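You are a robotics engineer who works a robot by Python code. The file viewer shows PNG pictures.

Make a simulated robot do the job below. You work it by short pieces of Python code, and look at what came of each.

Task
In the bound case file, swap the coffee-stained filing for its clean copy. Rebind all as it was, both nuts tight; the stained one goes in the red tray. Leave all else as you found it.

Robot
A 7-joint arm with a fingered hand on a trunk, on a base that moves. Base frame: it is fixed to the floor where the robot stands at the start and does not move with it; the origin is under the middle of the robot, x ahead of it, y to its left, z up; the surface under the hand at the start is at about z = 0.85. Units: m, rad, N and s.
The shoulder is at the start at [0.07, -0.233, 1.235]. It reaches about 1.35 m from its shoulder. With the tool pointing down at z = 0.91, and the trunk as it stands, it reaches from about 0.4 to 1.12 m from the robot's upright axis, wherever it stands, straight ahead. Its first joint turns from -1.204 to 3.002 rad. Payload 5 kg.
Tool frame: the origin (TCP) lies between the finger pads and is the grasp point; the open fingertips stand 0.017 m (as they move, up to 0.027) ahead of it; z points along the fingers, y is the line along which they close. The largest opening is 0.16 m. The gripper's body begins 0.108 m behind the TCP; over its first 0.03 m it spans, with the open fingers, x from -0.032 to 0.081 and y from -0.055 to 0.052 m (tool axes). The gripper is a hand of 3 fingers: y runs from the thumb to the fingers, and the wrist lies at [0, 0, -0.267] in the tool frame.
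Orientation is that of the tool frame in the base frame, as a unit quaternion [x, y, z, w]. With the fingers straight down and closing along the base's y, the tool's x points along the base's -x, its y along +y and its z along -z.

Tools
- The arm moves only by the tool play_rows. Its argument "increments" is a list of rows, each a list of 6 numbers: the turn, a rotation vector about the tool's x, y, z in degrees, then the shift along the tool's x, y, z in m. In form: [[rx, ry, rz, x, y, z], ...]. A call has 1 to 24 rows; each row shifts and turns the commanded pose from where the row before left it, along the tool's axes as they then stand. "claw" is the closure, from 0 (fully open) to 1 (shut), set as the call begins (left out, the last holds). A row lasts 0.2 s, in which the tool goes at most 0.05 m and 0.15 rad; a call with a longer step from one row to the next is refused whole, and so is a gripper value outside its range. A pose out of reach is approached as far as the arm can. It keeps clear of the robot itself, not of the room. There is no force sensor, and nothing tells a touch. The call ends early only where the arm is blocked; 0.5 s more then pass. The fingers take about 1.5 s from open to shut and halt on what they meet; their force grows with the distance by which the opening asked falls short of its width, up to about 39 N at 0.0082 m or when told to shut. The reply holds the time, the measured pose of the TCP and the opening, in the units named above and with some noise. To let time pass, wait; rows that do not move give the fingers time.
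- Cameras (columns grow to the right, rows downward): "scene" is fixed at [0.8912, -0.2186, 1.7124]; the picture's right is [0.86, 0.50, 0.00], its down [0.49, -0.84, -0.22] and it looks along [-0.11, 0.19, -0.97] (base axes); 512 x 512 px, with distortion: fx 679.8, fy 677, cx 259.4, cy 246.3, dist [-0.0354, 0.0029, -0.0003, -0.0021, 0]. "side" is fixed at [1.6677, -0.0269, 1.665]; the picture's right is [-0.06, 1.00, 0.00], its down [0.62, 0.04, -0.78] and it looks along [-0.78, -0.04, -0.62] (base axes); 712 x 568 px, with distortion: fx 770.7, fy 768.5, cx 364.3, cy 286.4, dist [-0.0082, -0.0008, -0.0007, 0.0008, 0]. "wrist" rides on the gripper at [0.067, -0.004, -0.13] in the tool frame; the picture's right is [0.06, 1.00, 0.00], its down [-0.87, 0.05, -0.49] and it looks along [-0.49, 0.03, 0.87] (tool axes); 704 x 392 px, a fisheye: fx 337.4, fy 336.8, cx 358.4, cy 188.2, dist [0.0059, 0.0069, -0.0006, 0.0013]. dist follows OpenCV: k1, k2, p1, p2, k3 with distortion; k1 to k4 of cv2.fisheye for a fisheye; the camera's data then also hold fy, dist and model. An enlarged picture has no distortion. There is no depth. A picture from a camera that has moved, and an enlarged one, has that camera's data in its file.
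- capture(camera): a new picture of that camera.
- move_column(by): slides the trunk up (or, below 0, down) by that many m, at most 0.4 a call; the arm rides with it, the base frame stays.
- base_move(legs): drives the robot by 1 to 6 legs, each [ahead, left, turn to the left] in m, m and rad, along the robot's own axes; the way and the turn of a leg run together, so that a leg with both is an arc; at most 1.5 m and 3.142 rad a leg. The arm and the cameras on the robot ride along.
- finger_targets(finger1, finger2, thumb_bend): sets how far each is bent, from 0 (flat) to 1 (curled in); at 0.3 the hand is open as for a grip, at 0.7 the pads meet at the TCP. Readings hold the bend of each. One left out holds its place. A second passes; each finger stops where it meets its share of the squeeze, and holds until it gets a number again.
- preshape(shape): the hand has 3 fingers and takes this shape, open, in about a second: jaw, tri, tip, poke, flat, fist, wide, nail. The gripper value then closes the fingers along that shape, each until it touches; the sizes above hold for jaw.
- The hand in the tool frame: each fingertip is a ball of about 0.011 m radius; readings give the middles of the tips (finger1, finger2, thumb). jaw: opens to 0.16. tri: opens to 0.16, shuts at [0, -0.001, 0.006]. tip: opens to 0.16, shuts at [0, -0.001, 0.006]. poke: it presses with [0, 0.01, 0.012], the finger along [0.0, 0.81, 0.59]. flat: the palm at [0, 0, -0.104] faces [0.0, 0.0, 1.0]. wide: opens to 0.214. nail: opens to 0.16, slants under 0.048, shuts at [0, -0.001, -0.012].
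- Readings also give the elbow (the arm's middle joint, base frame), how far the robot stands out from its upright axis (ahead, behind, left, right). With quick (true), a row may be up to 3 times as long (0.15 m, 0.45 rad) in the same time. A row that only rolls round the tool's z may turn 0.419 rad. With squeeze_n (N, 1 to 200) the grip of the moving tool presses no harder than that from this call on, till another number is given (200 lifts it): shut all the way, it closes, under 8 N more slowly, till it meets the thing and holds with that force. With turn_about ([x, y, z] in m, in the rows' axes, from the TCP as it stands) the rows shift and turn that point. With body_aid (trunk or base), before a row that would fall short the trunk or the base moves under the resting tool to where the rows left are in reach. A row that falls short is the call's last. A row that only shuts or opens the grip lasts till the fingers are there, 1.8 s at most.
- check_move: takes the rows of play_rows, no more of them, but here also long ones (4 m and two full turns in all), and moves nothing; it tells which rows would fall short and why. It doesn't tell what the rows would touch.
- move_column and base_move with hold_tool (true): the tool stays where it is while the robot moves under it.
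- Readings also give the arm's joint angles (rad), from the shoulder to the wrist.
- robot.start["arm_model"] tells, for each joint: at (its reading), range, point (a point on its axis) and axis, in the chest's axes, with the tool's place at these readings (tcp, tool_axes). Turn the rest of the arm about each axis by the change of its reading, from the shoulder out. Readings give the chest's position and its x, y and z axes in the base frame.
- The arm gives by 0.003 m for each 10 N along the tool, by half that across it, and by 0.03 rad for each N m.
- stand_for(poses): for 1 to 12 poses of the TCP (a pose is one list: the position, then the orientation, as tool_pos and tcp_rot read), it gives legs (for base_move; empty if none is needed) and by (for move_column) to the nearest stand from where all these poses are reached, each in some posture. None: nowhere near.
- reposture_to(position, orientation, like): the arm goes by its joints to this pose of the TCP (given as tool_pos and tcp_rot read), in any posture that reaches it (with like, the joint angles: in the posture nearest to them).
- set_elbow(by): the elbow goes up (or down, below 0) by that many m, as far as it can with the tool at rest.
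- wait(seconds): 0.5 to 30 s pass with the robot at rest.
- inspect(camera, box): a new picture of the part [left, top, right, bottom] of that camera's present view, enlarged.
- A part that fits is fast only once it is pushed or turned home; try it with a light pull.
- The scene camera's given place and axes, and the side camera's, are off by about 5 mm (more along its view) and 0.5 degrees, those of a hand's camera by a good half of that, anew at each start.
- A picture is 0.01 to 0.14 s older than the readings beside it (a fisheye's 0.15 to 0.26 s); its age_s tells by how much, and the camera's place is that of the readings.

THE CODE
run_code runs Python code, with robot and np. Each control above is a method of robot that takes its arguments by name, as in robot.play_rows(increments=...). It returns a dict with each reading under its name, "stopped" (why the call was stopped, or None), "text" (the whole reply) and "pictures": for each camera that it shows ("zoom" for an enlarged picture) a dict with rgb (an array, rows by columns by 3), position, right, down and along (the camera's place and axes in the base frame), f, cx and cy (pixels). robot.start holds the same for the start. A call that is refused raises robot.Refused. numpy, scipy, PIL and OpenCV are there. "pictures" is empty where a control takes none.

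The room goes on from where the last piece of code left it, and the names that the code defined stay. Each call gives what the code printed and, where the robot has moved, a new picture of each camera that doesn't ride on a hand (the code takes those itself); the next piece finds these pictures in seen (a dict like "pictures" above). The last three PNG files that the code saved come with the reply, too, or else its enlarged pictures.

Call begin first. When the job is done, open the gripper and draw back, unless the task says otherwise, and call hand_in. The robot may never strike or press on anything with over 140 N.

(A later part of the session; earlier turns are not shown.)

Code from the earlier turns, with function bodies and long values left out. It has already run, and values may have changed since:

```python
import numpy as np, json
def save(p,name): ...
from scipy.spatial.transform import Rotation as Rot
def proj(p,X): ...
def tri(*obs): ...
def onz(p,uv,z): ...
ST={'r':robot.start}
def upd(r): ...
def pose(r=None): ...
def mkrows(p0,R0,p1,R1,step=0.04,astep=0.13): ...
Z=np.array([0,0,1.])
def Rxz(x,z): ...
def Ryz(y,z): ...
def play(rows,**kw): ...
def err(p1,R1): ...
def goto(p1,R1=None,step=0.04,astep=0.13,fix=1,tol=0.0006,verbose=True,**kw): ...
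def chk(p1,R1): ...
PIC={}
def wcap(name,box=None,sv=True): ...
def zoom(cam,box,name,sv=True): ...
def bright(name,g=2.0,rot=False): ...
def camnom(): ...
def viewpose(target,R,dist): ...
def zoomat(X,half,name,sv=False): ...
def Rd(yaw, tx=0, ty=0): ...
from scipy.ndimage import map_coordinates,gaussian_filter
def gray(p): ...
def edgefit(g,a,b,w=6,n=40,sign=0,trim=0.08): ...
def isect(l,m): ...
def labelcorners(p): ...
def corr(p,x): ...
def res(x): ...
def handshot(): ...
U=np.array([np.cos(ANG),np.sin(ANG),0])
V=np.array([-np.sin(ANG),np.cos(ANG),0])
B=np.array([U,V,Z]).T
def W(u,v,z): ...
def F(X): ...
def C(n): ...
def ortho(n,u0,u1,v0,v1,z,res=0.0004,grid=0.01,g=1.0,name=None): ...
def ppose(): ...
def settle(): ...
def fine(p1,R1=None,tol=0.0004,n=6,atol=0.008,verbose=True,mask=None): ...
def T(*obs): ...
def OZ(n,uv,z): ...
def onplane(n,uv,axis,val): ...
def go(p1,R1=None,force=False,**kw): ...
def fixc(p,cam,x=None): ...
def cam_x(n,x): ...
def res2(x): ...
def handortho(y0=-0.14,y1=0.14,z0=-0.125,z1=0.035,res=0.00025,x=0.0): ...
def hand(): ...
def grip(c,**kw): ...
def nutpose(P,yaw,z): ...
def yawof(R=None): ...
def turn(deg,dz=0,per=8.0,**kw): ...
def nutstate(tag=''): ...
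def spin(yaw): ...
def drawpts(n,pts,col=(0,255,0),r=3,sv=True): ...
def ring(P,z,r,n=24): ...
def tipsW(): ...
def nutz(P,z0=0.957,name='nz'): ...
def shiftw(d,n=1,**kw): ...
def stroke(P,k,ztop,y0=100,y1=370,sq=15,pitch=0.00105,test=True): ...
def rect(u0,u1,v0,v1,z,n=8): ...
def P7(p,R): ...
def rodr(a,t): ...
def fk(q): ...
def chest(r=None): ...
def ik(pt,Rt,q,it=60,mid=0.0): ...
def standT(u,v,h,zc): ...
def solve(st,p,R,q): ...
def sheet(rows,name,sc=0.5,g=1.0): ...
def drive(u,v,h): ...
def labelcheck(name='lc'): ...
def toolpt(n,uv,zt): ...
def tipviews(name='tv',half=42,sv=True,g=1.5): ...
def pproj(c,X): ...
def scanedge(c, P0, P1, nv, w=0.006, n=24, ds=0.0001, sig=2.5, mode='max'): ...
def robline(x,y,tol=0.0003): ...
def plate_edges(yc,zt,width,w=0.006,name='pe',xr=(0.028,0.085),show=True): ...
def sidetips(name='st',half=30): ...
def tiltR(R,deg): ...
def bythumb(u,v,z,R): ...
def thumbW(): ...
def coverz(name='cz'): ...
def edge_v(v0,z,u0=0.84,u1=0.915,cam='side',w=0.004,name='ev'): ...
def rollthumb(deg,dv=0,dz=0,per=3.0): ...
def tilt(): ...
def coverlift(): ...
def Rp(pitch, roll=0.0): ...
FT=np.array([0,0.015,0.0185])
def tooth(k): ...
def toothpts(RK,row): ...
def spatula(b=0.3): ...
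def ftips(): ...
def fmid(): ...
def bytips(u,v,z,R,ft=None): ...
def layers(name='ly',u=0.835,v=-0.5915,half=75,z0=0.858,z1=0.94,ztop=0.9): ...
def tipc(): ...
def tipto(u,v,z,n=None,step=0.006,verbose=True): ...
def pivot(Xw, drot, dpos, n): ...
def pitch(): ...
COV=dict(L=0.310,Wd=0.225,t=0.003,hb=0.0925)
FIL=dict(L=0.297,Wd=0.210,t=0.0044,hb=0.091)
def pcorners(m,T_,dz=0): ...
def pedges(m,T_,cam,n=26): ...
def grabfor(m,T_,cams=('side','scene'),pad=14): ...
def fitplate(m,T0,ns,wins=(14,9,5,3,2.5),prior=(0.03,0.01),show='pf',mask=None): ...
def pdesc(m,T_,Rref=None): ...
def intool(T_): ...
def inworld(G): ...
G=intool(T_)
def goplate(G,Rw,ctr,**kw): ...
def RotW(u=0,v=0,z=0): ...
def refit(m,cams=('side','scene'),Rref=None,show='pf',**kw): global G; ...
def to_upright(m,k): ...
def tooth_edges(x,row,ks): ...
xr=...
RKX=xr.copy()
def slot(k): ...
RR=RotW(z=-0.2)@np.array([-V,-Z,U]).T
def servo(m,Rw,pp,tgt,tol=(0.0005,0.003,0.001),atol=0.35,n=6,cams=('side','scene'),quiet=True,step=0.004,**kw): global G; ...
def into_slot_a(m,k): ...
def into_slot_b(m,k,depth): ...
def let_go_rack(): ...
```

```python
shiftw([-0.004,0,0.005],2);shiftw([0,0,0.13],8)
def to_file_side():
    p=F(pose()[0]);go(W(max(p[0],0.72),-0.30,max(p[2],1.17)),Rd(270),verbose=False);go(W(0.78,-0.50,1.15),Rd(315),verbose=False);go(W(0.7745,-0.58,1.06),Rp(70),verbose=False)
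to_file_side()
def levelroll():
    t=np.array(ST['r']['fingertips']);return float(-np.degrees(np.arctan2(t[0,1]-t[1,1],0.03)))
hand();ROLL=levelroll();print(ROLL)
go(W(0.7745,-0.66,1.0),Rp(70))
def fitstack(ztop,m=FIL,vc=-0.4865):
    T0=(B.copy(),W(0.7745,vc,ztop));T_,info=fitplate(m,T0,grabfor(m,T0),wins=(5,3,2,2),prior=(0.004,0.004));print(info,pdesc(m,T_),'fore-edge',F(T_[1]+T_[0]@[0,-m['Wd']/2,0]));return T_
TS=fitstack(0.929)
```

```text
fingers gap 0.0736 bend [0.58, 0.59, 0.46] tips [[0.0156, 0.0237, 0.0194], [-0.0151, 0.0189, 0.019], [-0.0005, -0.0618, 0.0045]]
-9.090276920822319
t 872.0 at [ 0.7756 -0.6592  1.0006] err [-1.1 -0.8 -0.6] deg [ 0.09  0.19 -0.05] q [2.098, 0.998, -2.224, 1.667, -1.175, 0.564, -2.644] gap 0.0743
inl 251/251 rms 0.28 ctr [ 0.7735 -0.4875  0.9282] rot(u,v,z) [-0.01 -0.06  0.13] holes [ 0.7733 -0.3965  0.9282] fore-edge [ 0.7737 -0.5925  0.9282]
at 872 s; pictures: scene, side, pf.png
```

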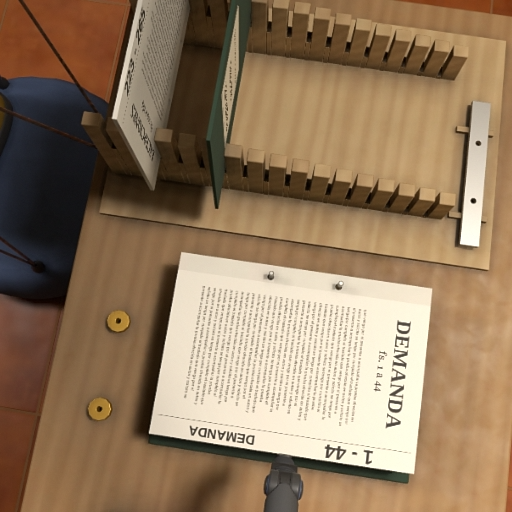

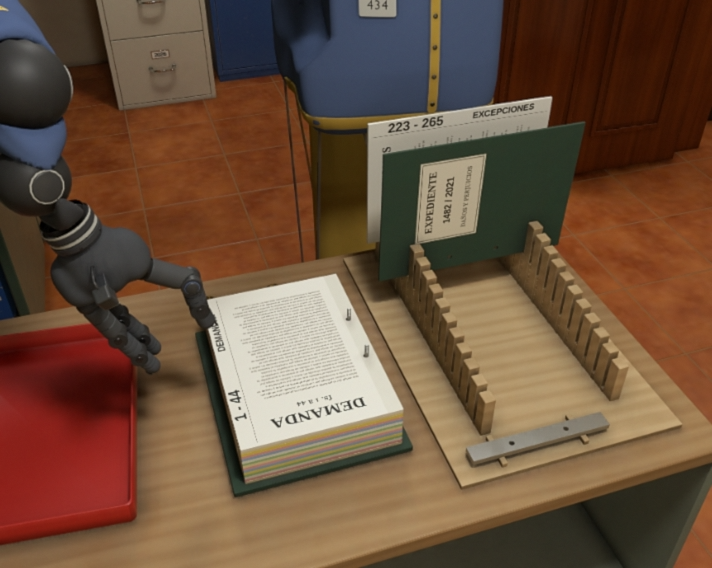

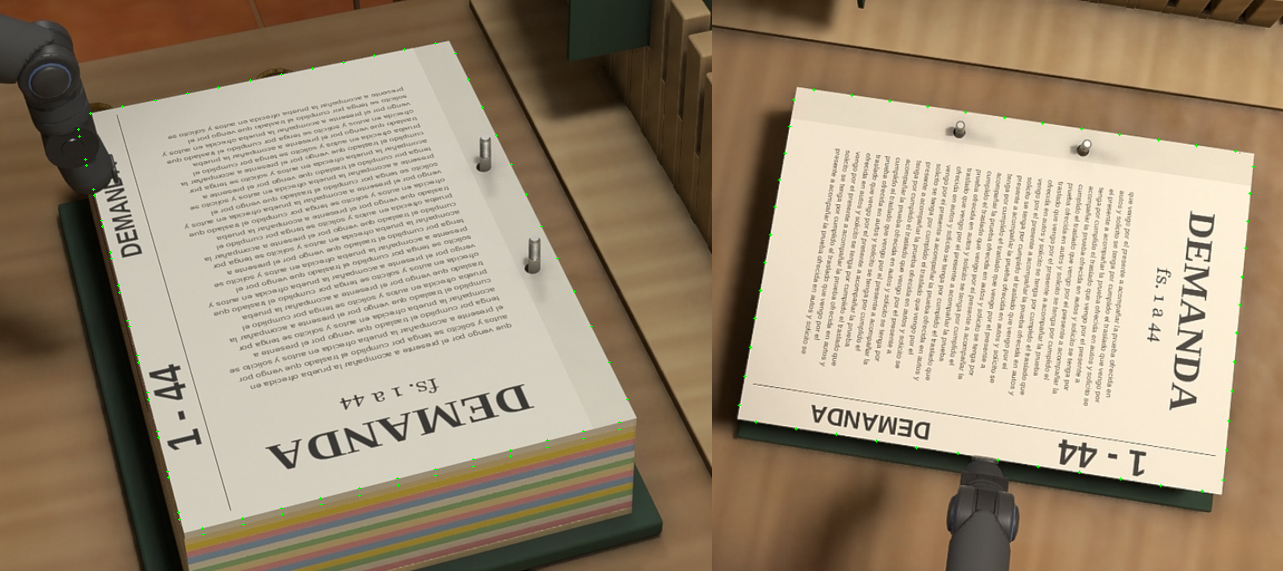

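```python
def ftip(y): return np.array([0,y,0.0185+(y-0.015)*0.11])
def fy(): return np.array([t[1] for t in ST['r']['fingertips'][:2]])
def corner(name,z=0.925,sv=False):
    c=proj(C('D0'),W(0.922,-0.585,z))[0];return zoom('side',[c[0]-30,c[1]-36,c[0]+60,c[1]+36],name,sv)
def press_edge(ztop,h=-0.0003,ylim=0.026,g0=70):
    R=Rp(g0);Xc=np.array([0.7745,-0.5903-0.0105,ztop+h]);y0=fy().min()-0.007
    go(bytips(Xc[0],Xc[1]-0.006,Xc[2]+0.02,R,ftip(y0)),R,verbose=False)
    go(bytips(*Xc,R,ftip(y0)),R,step=0.008,f=True);print(fy(),tipc())
    d=F(R@(ftip(0.0)-ftip(0.001)))
    for i in range(9):
        shiftw(d*(4 if i<2 else 2.0),2);print('  ',fy(),np.round(ftips()[:2,1:],4).tolist())
        if fy().min()>=ylim:break
press_edge(0.9282)
corner('c0');shiftw([0,0,0.008],4);print(fy(),tipc());corner('c1');sheet([['c0','c1']],'gg',sc=1,g=1.3)
p,R=ppose();zoomat(p+R@fmid(),60,'w1',True)
```

```text
t 875.6 at [ 0.7745 -0.5956  0.9487] err [-0.  -0.2  0.3] deg [-0.05  0.24 -0.25] n 1 q [2.005, 0.979, -2.187, 1.761, -1.073, 0.468, -2.513] gap 0.0744
[0.025  0.0189] [ 0.7747 -0.6097  0.9231]
   [0.025  0.0189] [[-0.6093, 0.9238], [-0.6038, 0.9261]]
   [0.025  0.0194] [[-0.6058, 0.925], [-0.6008, 0.9272]]
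   [0.025  0.0201] [[-0.6034, 0.9261], [-0.5989, 0.9278]]
   [0.025  0.0212] [[-0.6031, 0.9279], [-0.5997, 0.9293]]
   [0.025  0.0233] [[-0.6013, 0.9283], [-0.6001, 0.9294]]
   [0.0259 0.0241] [[-0.5996, 0.9285], [-0.5982, 0.9294]]
   [0.0272 0.0262] [[-0.6003, 0.9299], [-0.599, 0.9291]]
[0.0246 0.0217] [ 0.7747 -0.5937  0.9375]
at 886 s; pictures: scene, side, gg.png, w1.png
```

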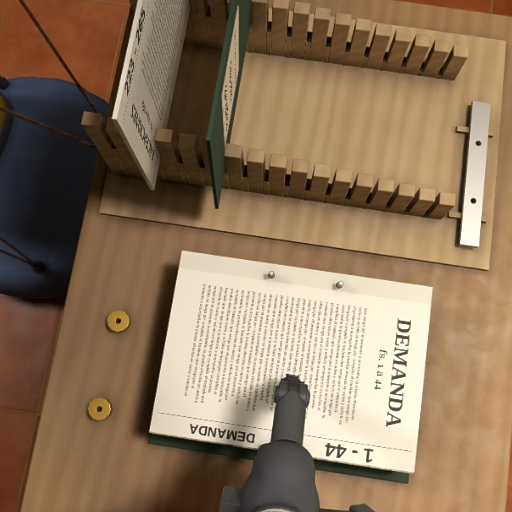

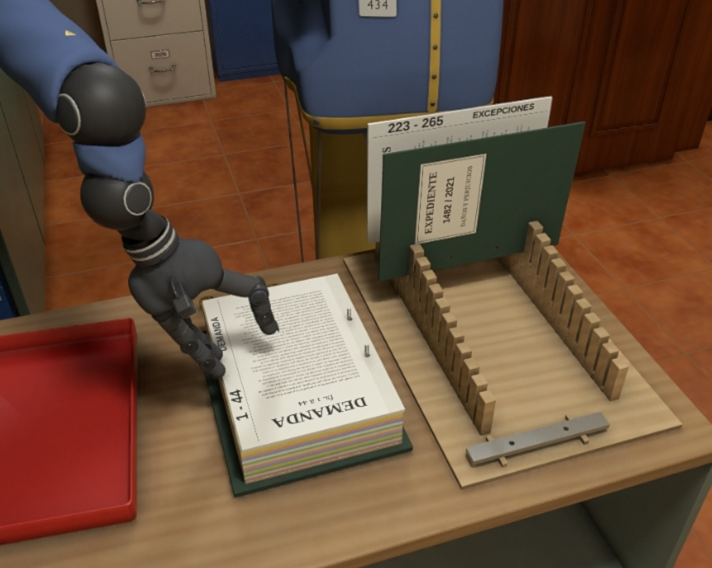

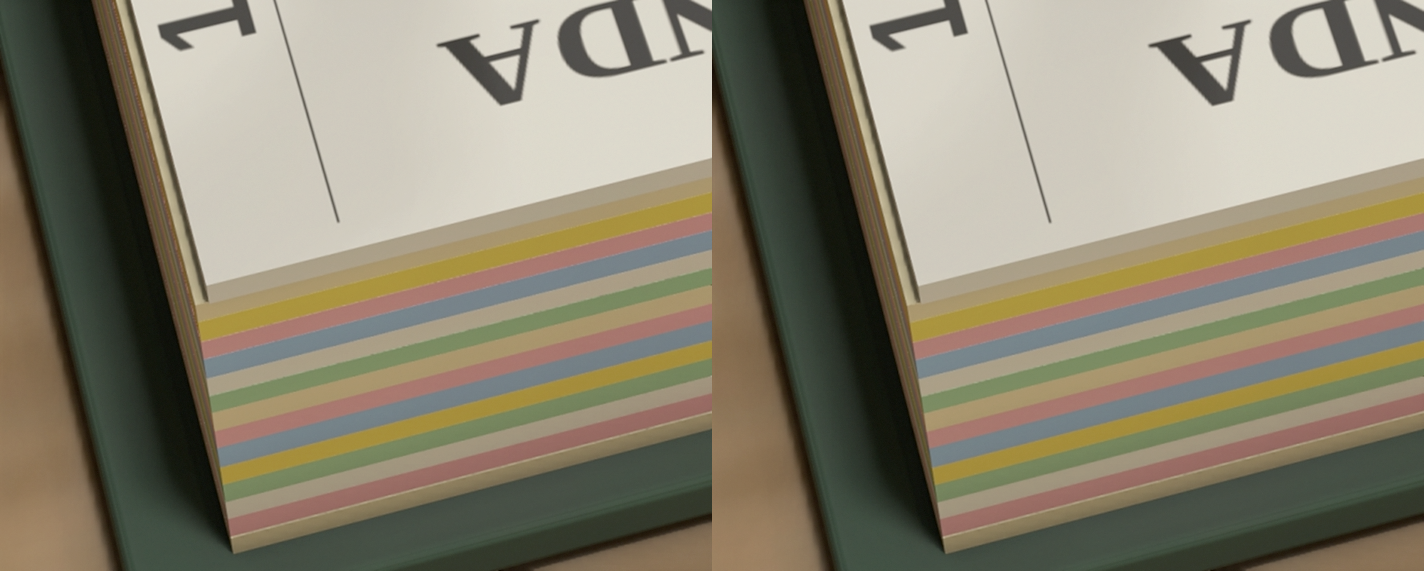

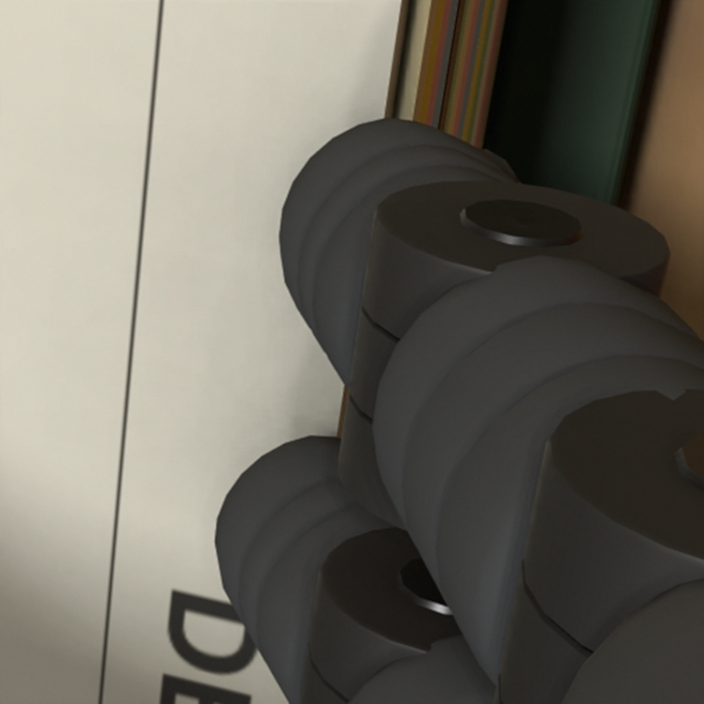

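```python
shiftw([0,-0.02,0.008],3)
press_edge(0.9282,h=-0.0028,ylim=0.0285)
corner('c0');shiftw([0,0,0.008],4);print(fy(),tipc());corner('c1');sheet([['c0','c1']],'gg',sc=1,g=1.3)
p,R=ppose();zoomat(p+R@fmid(),60,'w1',True)
```

```text
t 896.1 at [ 0.7727 -0.5952  0.9483] err [ 1.8  1.9 -0.5] deg [-0.2   0.03  0.21] n 5 q [2.009, 0.981, -2.189, 1.768, -1.073, 0.468, -2.501] gap 0.0741
[0.0246 0.0217] [ 0.7726 -0.6101  0.9218]
   [0.0246 0.0217] [[-0.6084, 0.9229], [-0.6059, 0.9251]]
   [0.0246 0.0217] [[-0.6038, 0.9242], [-0.6013, 0.9264]]
   [0.0246 0.0231] [[-0.6026, 0.9256], [-0.6015, 0.9273]]
   [0.0246 0.0233] [[-0.6001, 0.926], [-0.5994, 0.9282]]
   [0.0246 0.0233] [[-0.5993, 0.9274], [-0.5986, 0.9296]]
   [0.0258 0.0253] [[-0.5976, 0.9287], [-0.5973, 0.9297]]
   [0.0269 0.0271] [[-0.5993, 0.9298], [-0.599, 0.9288]]
   [0.0286 0.0284] [[-0.5985, 0.93], [-0.5982, 0.9302]]
   [0.0295 0.0289] [[-0.5978, 0.928], [-0.5979, 0.9305]]
[0.0239 0.0212] [ 0.7725 -0.5892  0.9401]
at 908 s; pictures: scene, side, gg.png, w1.png
```

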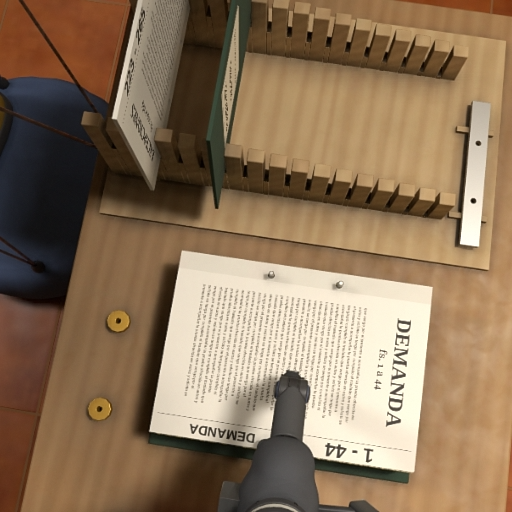

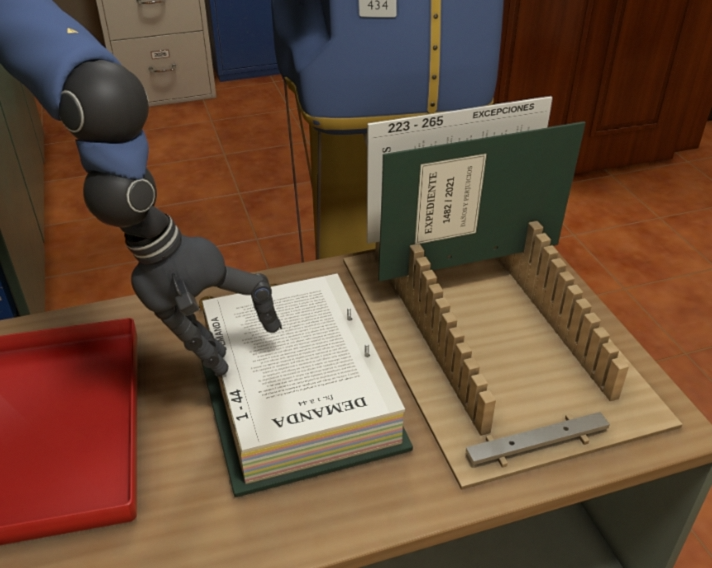

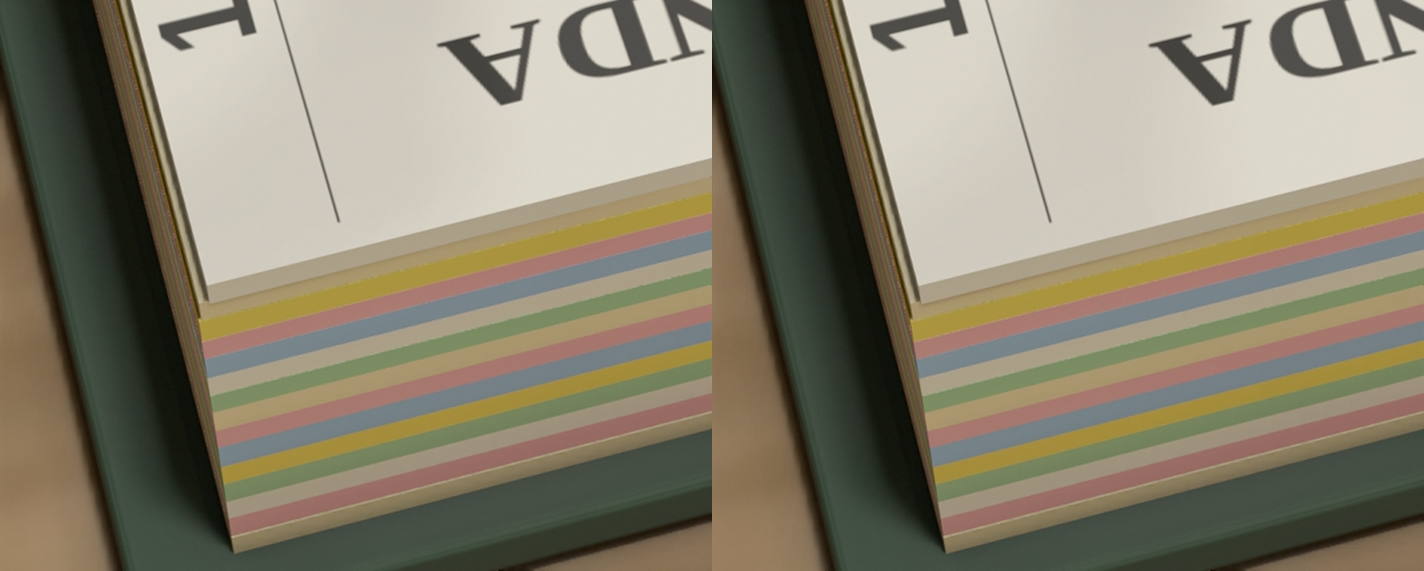

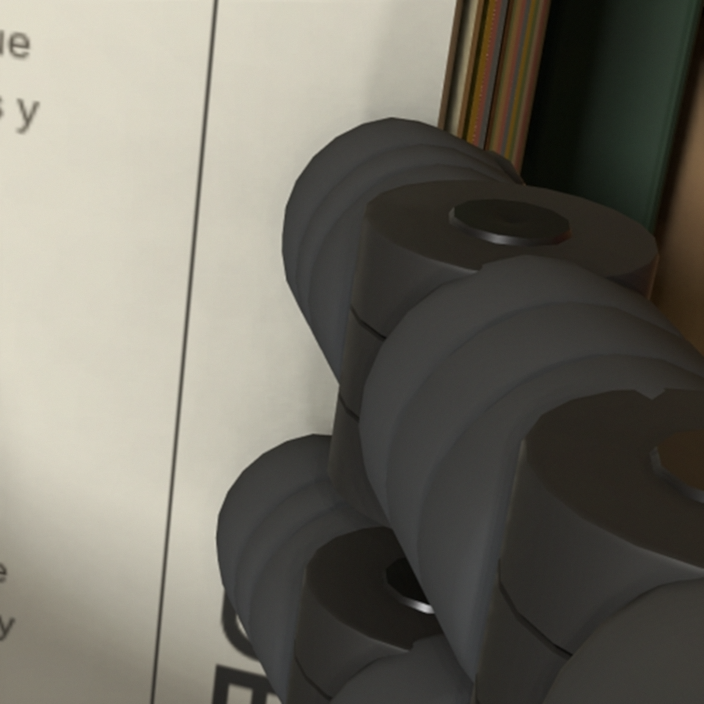

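```python
def press_edge(ztop,h=-0.0022,ylim=0.029,g0=70,v0=-0.607):
    R=Rp(g0);zt=ztop+h;f=fmid()
    go(bytips(0.7745,v0-0.006,zt+0.02,R,f),R,verbose=False)
    go(bytips(0.7745,v0,zt,R,fmid()),R,step=0.008,f=True);print(fy(),tipc())
    for i in range(11):
        c=tipc();shiftw([0,0.0025 if i<2 else 0.002,np.clip(0.7*(zt-c[2]),-0.0015,0.0015)],2);print('  ',fy(),np.round(ftips()[:2,1:],4).tolist())
        if fy().mean()>=ylim:break
shiftw([0,-0.025,0.008],3)
press_edge(0.9282)
corner('c0');shiftw([0,0,0.004],3);print(fy(),tipc());corner('c1');shiftw([0,0,0.004],3);print(fy(),tipc());corner('c2');sheet([['c0','c1','c2']],'gg',sc=0.66,g=1.3)
```

```text
t 917.6 at [ 0.7742 -0.5921  0.9502] err [ 0.3 -0.2  1.6] deg [ 0.21  0.09 -0.21] n 5 q [2.012, 0.976, -2.189, 1.766, -1.08, 0.468, -2.506] gap 0.074
[0.0239 0.0212] [ 0.774  -0.6069  0.9245]
   [0.0239 0.0212] [[-0.6047, 0.9259], [-0.6024, 0.9273]]
   [0.0239 0.0212] [[-0.6038, 0.926], [-0.6016, 0.9275]]
   [0.0239 0.0226] [[-0.6017, 0.9256], [-0.6007, 0.9265]]
   [0.0244 0.0226] [[-0.6007, 0.9253], [-0.5994, 0.9268]]
   [0.0261 0.0249] [[-0.5992, 0.9252], [-0.5983, 0.9258]]
   [0.0274 0.0261] [[-0.5991, 0.9247], [-0.598, 0.9254]]
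   [0.028  0.0268] [[-0.6, 0.9251], [-0.5987, 0.9253]]
   [0.0291 0.0291] [[-0.599, 0.9248], [-0.599, 0.9249]]
[0.0302 0.0291] [ 0.7756 -0.599   0.9272]
[0.0302 0.0291] [ 0.7743 -0.5988  0.9313]
at 930 s; pictures: scene, side, gg.png
```

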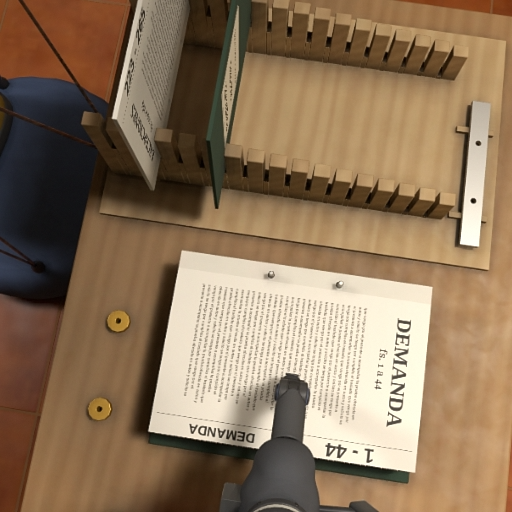

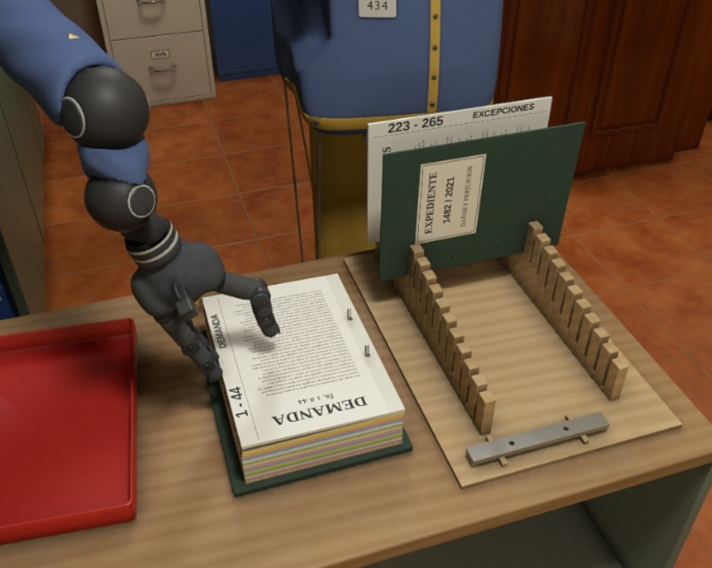

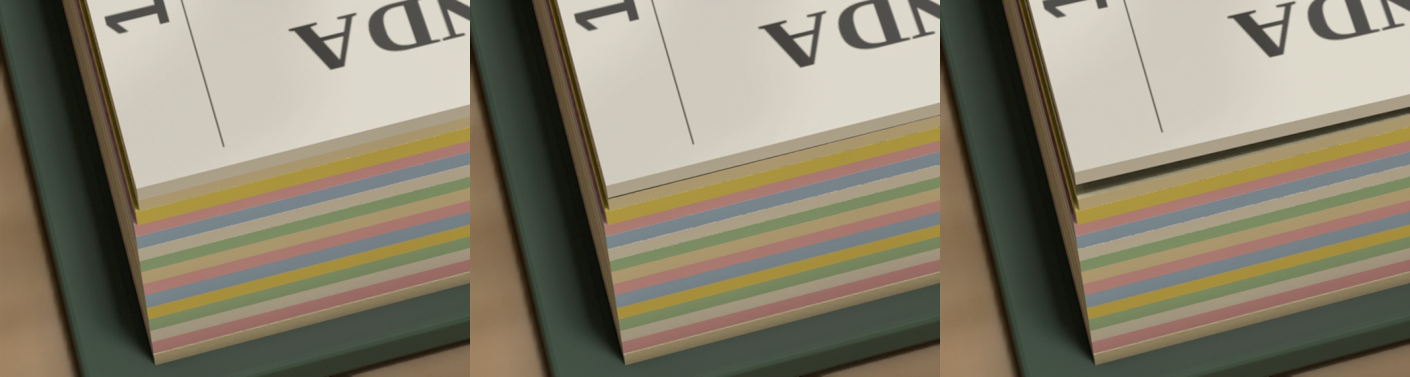

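```python
def tilted(m,ztop,hgt,vsp=-0.3795):
    th=np.arcsin(np.clip(hgt/m['Wd'],-0.5,0.5));R=RotW(u=-np.degrees(th))@B;piv=W(0.7745,vsp,ztop-m['t'])
    return R,piv-R@np.array([0,m['Wd']/2,-m['t']])
def edgeheight(m,ztop):
    # how far the fore-edge of the top sheet is raised: best match of its far top edge in the side camera
    zoom('side',[205,375,345,470],'eh',False);c=C('eh');g=gaussian_filter(gray(c),0.8);best=[]
    hs=np.arange(-0.003,0.07,0.0004)
    for h in hs:
        R,t=tilted(m,ztop,h);P=np.array([t+R@[m['L']/2,b,0] for b in np.linspace(-m['Wd']/2+0.005,0.0,25)]);q=pproj(c,P)
        a=map_coordinates(g,[q[:,1]-2,q[:,0]],order=1);b=map_coordinates(g,[q[:,1]+2,q[:,0]],order=1);a2=map_coordinates(g,[q[:,1]-9,q[:,0]],order=1)
        best.append(np.percentile(np.minimum(a,a2)-b,20)*np.median(np.minimum(a,a2))**2)
    return hs[int(np.argmax(best))]
def rolltips(deg,dv,dz,n=4):
    pivot(tipc(),(deg,0,0),(0,dv,dz),n)
def rep(ztop):
    h=edgeheight(FIL,ztop);c=tipc();print('  pitch',pitch(),'fy',fy(),'tip',c,'edge raised %.1f, its underside above tip centre %.1f'%(h*1e3,(ztop-0.0044+h-c[2])*1e3));return h
ZT=0.9282;rep(ZT)
for i,(dv,dz) in enumerate([(0.0003,0.003),(0.0005,0.003),(0.001,0.003)]):
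    rolltips(12,dv,dz);rep(ZT)
corner('c0',0.935);p,R=ppose();zoomat(p+R@fmid(),60,'w1',True);save(PIC['eh'],'eh.png')
```

```text
pitch 70.52 fy [0.0302 0.0291] tip [ 0.7743 -0.5988  0.9313] edge raised 7.0, its underside above tip centre -0.5
  pitch 58.81 fy [0.0296 0.0291] tip [ 0.774  -0.5982  0.934 ] edge raised 11.0, its underside above tip centre 0.8
  pitch 46.74 fy [0.0277 0.0265] tip [ 0.7731 -0.598   0.9414] edge raised 17.4, its underside above tip centre -0.2
  pitch 34.97 fy [0.0277 0.0265] tip [ 0.7723 -0.596   0.9437] edge raised 22.6, its underside above tip centre 2.7
at 935 s; pictures: scene, side, w1.png, eh.png
```

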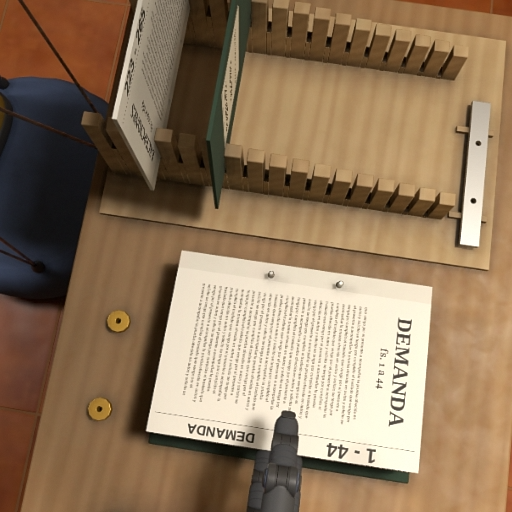

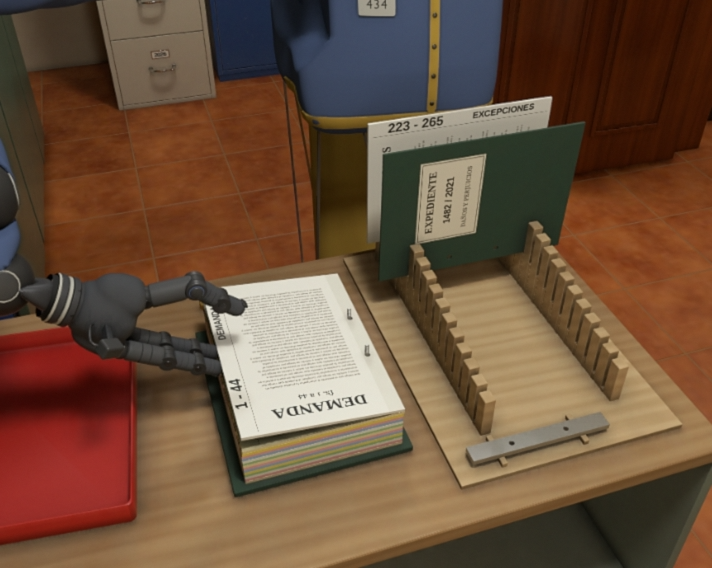

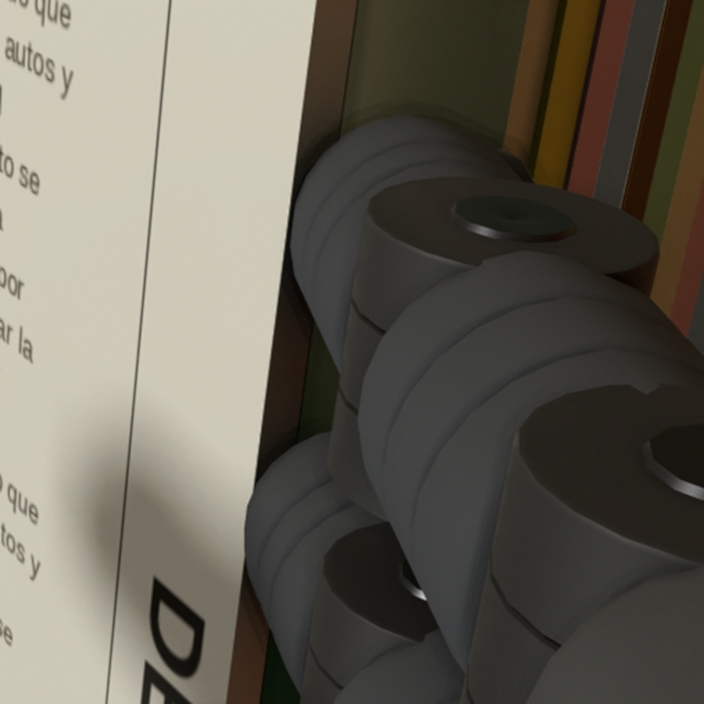

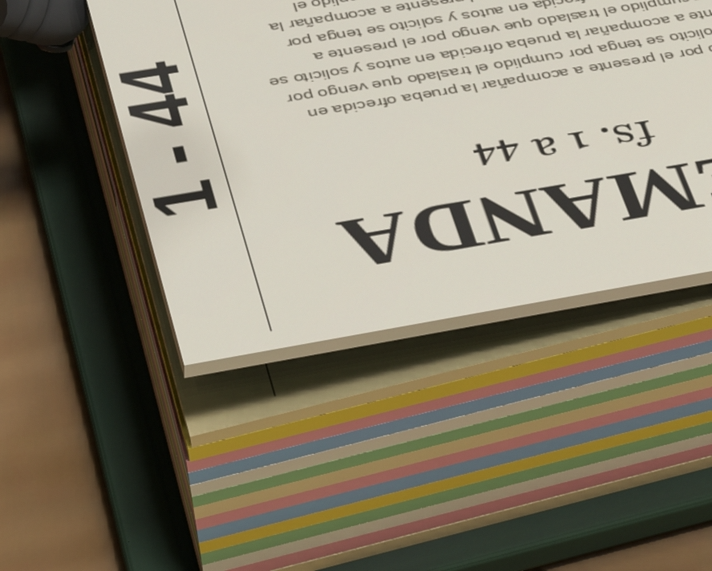

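```python
for i,(dv,dz) in enumerate([(0.0012,0.001),(0.002,0.0)]):
    rolltips(11.5,dv,dz);rep(ZT)
for i in range(3):
    shiftw([0,0.002,0],2);rep(ZT)
p,R=ppose();zoomat(p+R@fmid(),60,'w1',True);save(PIC['eh'],'eh.png')
```

```text
pitch 22.82 fy [0.0247 0.0242] tip [ 0.774  -0.5912  0.9459] edge raised 34.6, its underside above tip centre 12.5
  pitch 11.25 fy [0.0229 0.0242] tip [ 0.7743 -0.5883  0.9467] edge raised 35.0, its underside above tip centre 12.1
  pitch 11.38 fy [0.0229 0.0242] tip [ 0.7747 -0.5866  0.9484] edge raised 35.8, its underside above tip centre 11.2
  pitch 11.29 fy [0.0229 0.0242] tip [ 0.7739 -0.5846  0.9484] edge raised 36.2, its underside above tip centre 11.6
  pitch 11.42 fy [0.0229 0.0242] tip [ 0.7737 -0.5826  0.9469] edge raised 36.2, its underside above tip centre 13.1
at 942 s; pictures: scene, side, w1.png, eh.png
```

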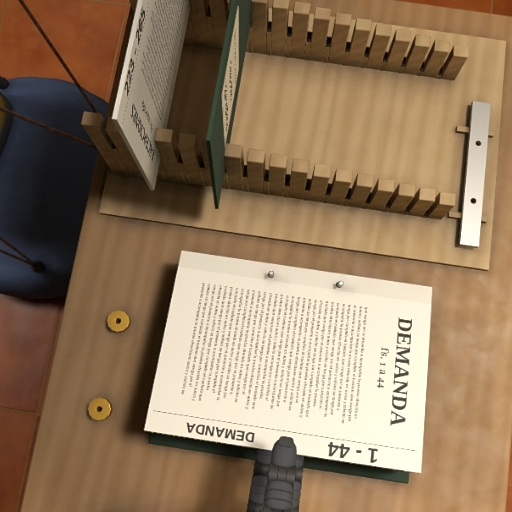

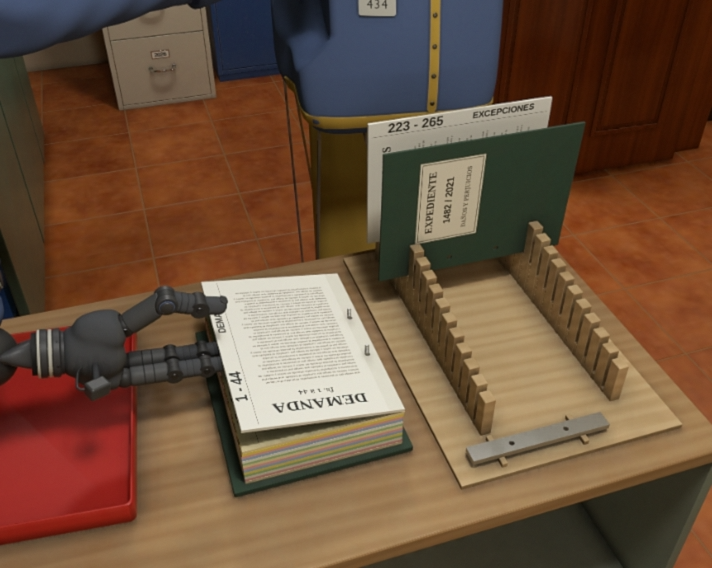

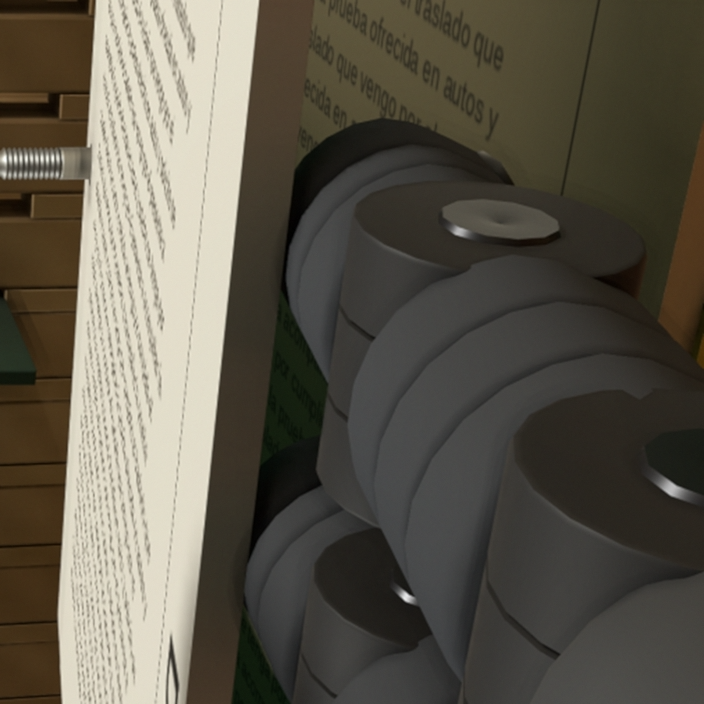

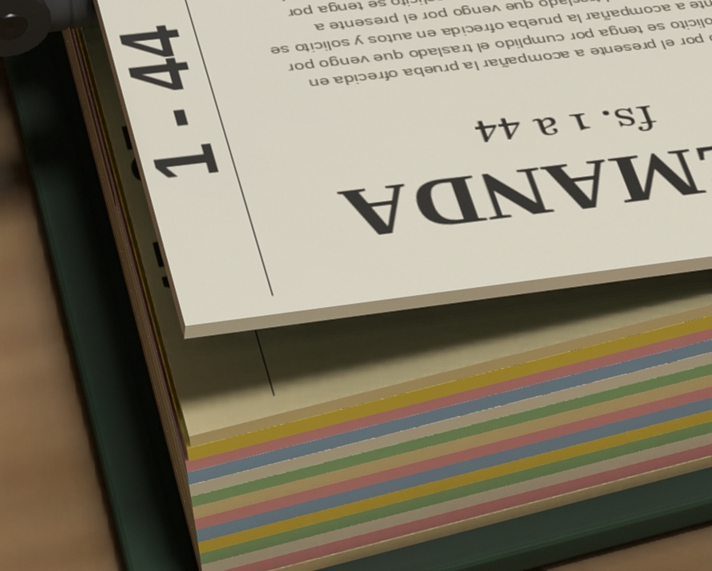

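```python
import inspect as _i
settle();hand();print(F(tipc()) if np.linalg.norm(tipc())>0 else None, pitch());print(FIL,COV,FT)
zoom('side',[150,300,450,540],'a',True);zoom('scene',[100,100,400,400],'b',True);wcap('w')
```

```text
fingers gap 0.0744 bend [0.57, 0.58, 0.46] tips [[0.0147, 0.0229, 0.0206], [-0.0148, 0.0242, 0.0204], [-0.0005, -0.0618, 0.0045]]
[ 0.5035 -0.8273  0.9468] 11.42
{'L': 0.297, 'Wd': 0.21, 't': 0.0044, 'hb': 0.091} {'L': 0.31, 'Wd': 0.225, 't': 0.003, 'hb': 0.0925} [0.     0.015  0.0185]
at 943 s; pictures: scene, side, a.png, b.png, w.png
```

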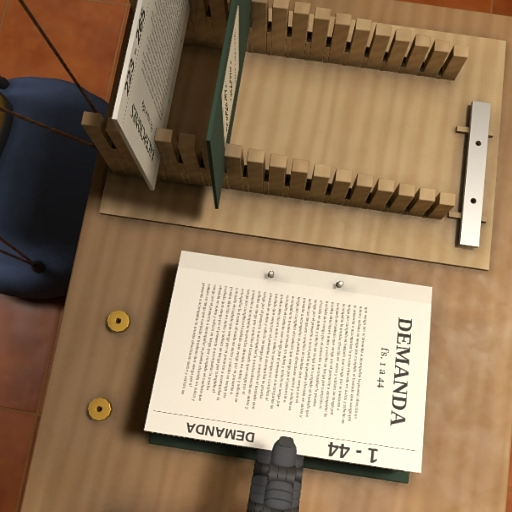

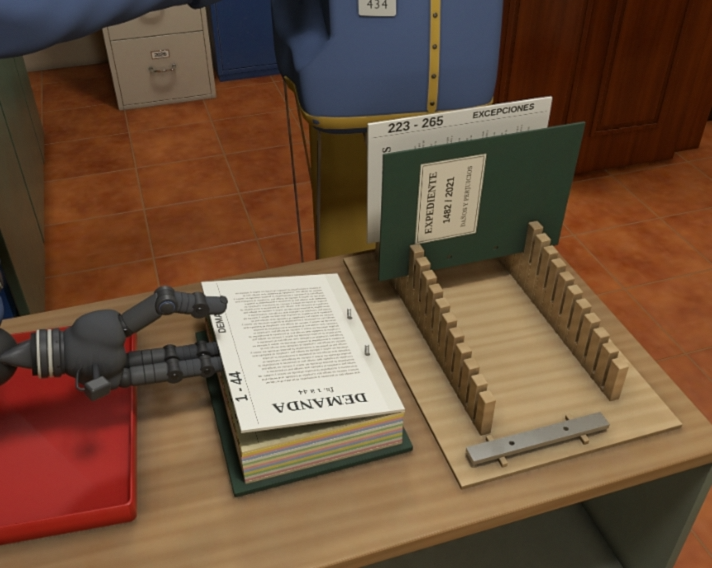

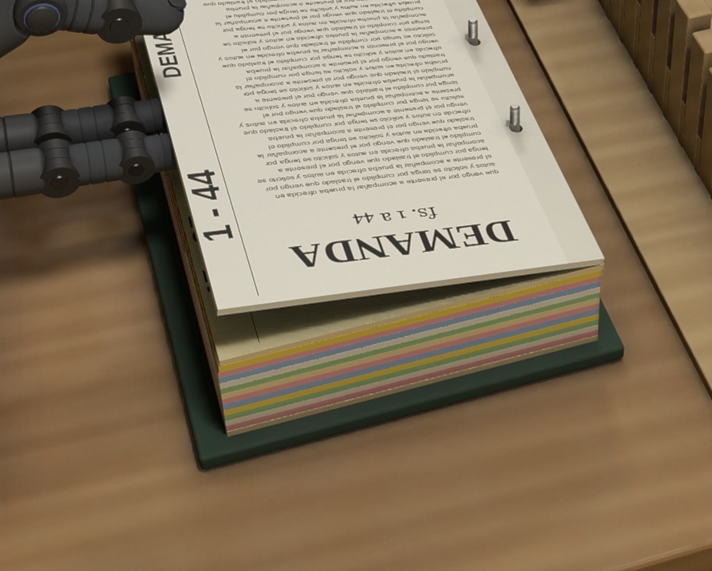

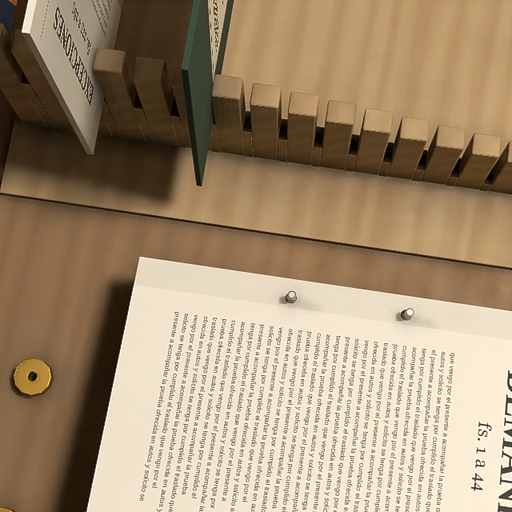

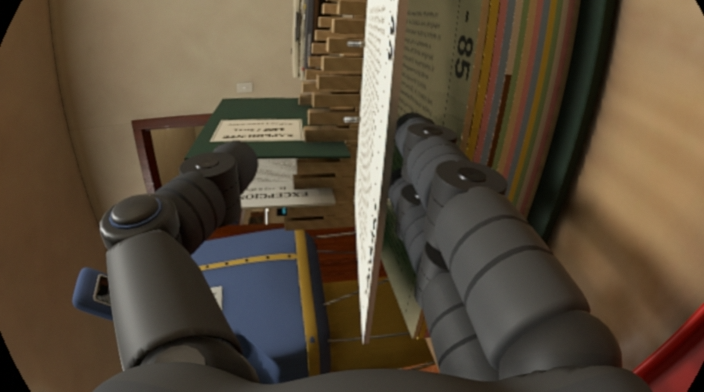

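```python
def slide_in(ztop,vend=-0.50,pend=20.0):
    zn=ztop-0.00445
    c=tipc();tipto(0.7745,c[1]+0.012,c[2]-0.002,step=0.004,verbose=False);rep(ztop)
    c=tipc();dp=pend-pitch();pivot(c,(-dp*0.5,0,0),(0.7745-c[0],0.025,(zn+0.0165)-c[2]),6);rep(ztop)
    c=tipc();dp=pend-pitch();pivot(c,(-dp,0,0),(0.7745-c[0],vend-c[1],(zn+0.0145)-c[2]),9);rep(ztop)
slide_in(ZT)
hand()
zoom('side',[150,250,450,490],'a',True);wcap('w')
```

```text
pitch 11.4 fy [0.0229 0.0242] tip [ 0.7746 -0.5716  0.9462] edge raised 35.4, its underside above tip centre 13.0
  pitch 15.72 fy [0.0229 0.0228] tip [ 0.7745 -0.5456  0.9405] edge raised 34.6, its underside above tip centre 17.9
  pitch 19.8 fy [0.0229 0.0216] tip [ 0.7753 -0.4996  0.9388] edge raised 49.0, its underside above tip centre 34.0
fingers gap 0.0744 bend [0.57, 0.59, 0.46] tips [[0.0147, 0.0229, 0.0206], [-0.015, 0.0216, 0.0192], [-0.0005, -0.0618, 0.0045]]
at 949 s; pictures: scene, side, a.png, w.png
```

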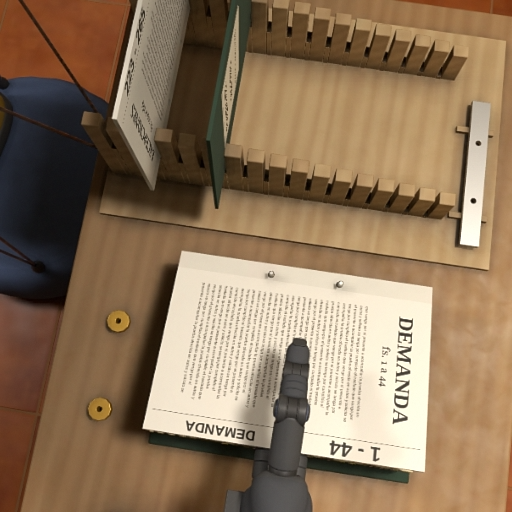

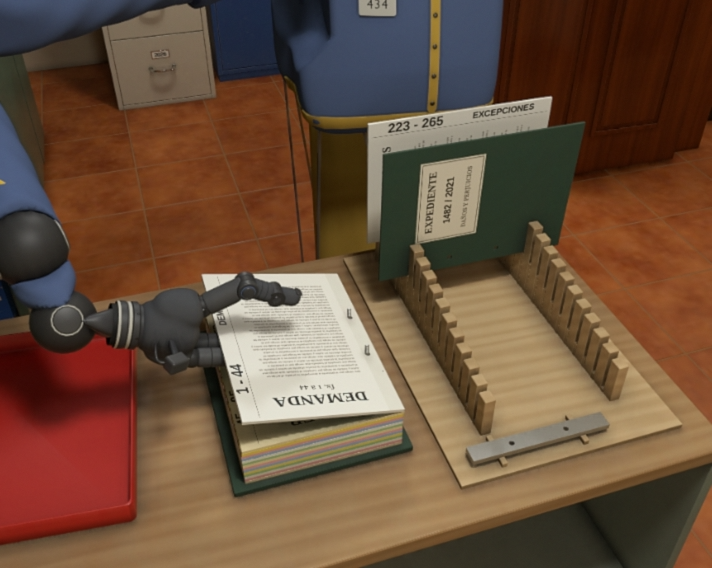

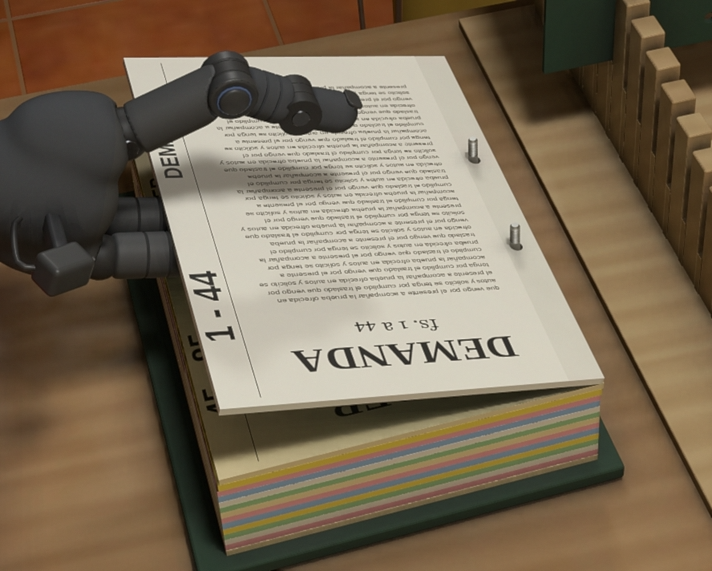

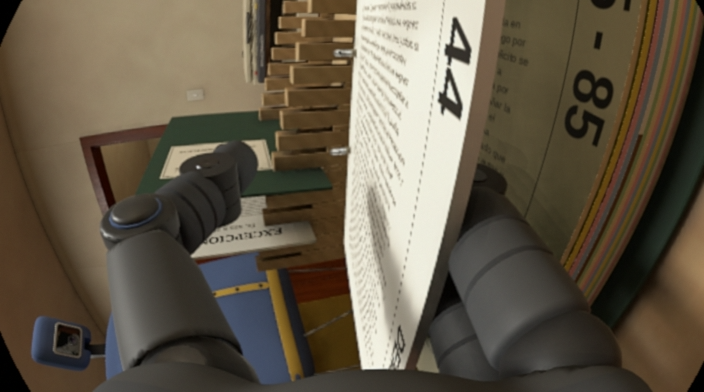

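```python
def clamp():
    play([[0]*6],squeeze_n=28)
    upd(robot.finger_targets(thumb_bend=1.0));settle();hand()
    upd(robot.finger_targets(thumb_bend=1.0));settle();hand()
c=tipc();pivot(c,(1.5,0,0),(0,0,0.0025),3);rep(ZT)
clamp()
h=edgeheight(FIL,ZT);print(h)
G=intool(tilted(FIL,ZT,h));print(np.round(G[0],3),G[1])
T_=refit(FIL);print(np.round(G[0],3),G[1])
wcap('w')
```

```text
pitch 18.31 fy [0.0229 0.0216] tip [ 0.7751 -0.5003  0.9404] edge raised 48.6, its underside above tip centre 32.0
fingers gap 0.0313 bend [0.56, 0.57, 0.76] tips [[0.0155, 0.0277, 0.0194], [-0.0147, 0.0263, 0.0197], [-0.0007, 0.0052, -0.018]]
fingers gap 0.033 bend [0.53, 0.57, 0.77] tips [[0.0148, 0.0337, 0.0199], [-0.0147, 0.0289, 0.019], [-0.0003, 0.0069, -0.0165]]
0.04340000000000002
[[ 1.     0.002 -0.002]
 [-0.002 -0.073 -0.997]
 [-0.002  0.997 -0.073]] [0.0007 0.0129 0.0362]
inl 255/271 rms 0.33 ctr [ 0.7737 -0.4844  0.9494] rot(u,v,z) [-11.89  -0.08   0.05] holes [ 0.7737 -0.3954  0.9306]
[[ 1.     0.001 -0.004]
 [-0.003 -0.074 -0.997]
 [-0.001  0.997 -0.074]] [-0.      0.0142  0.0334]
at 954 s; pictures: scene, side, pf.png, w.png
```

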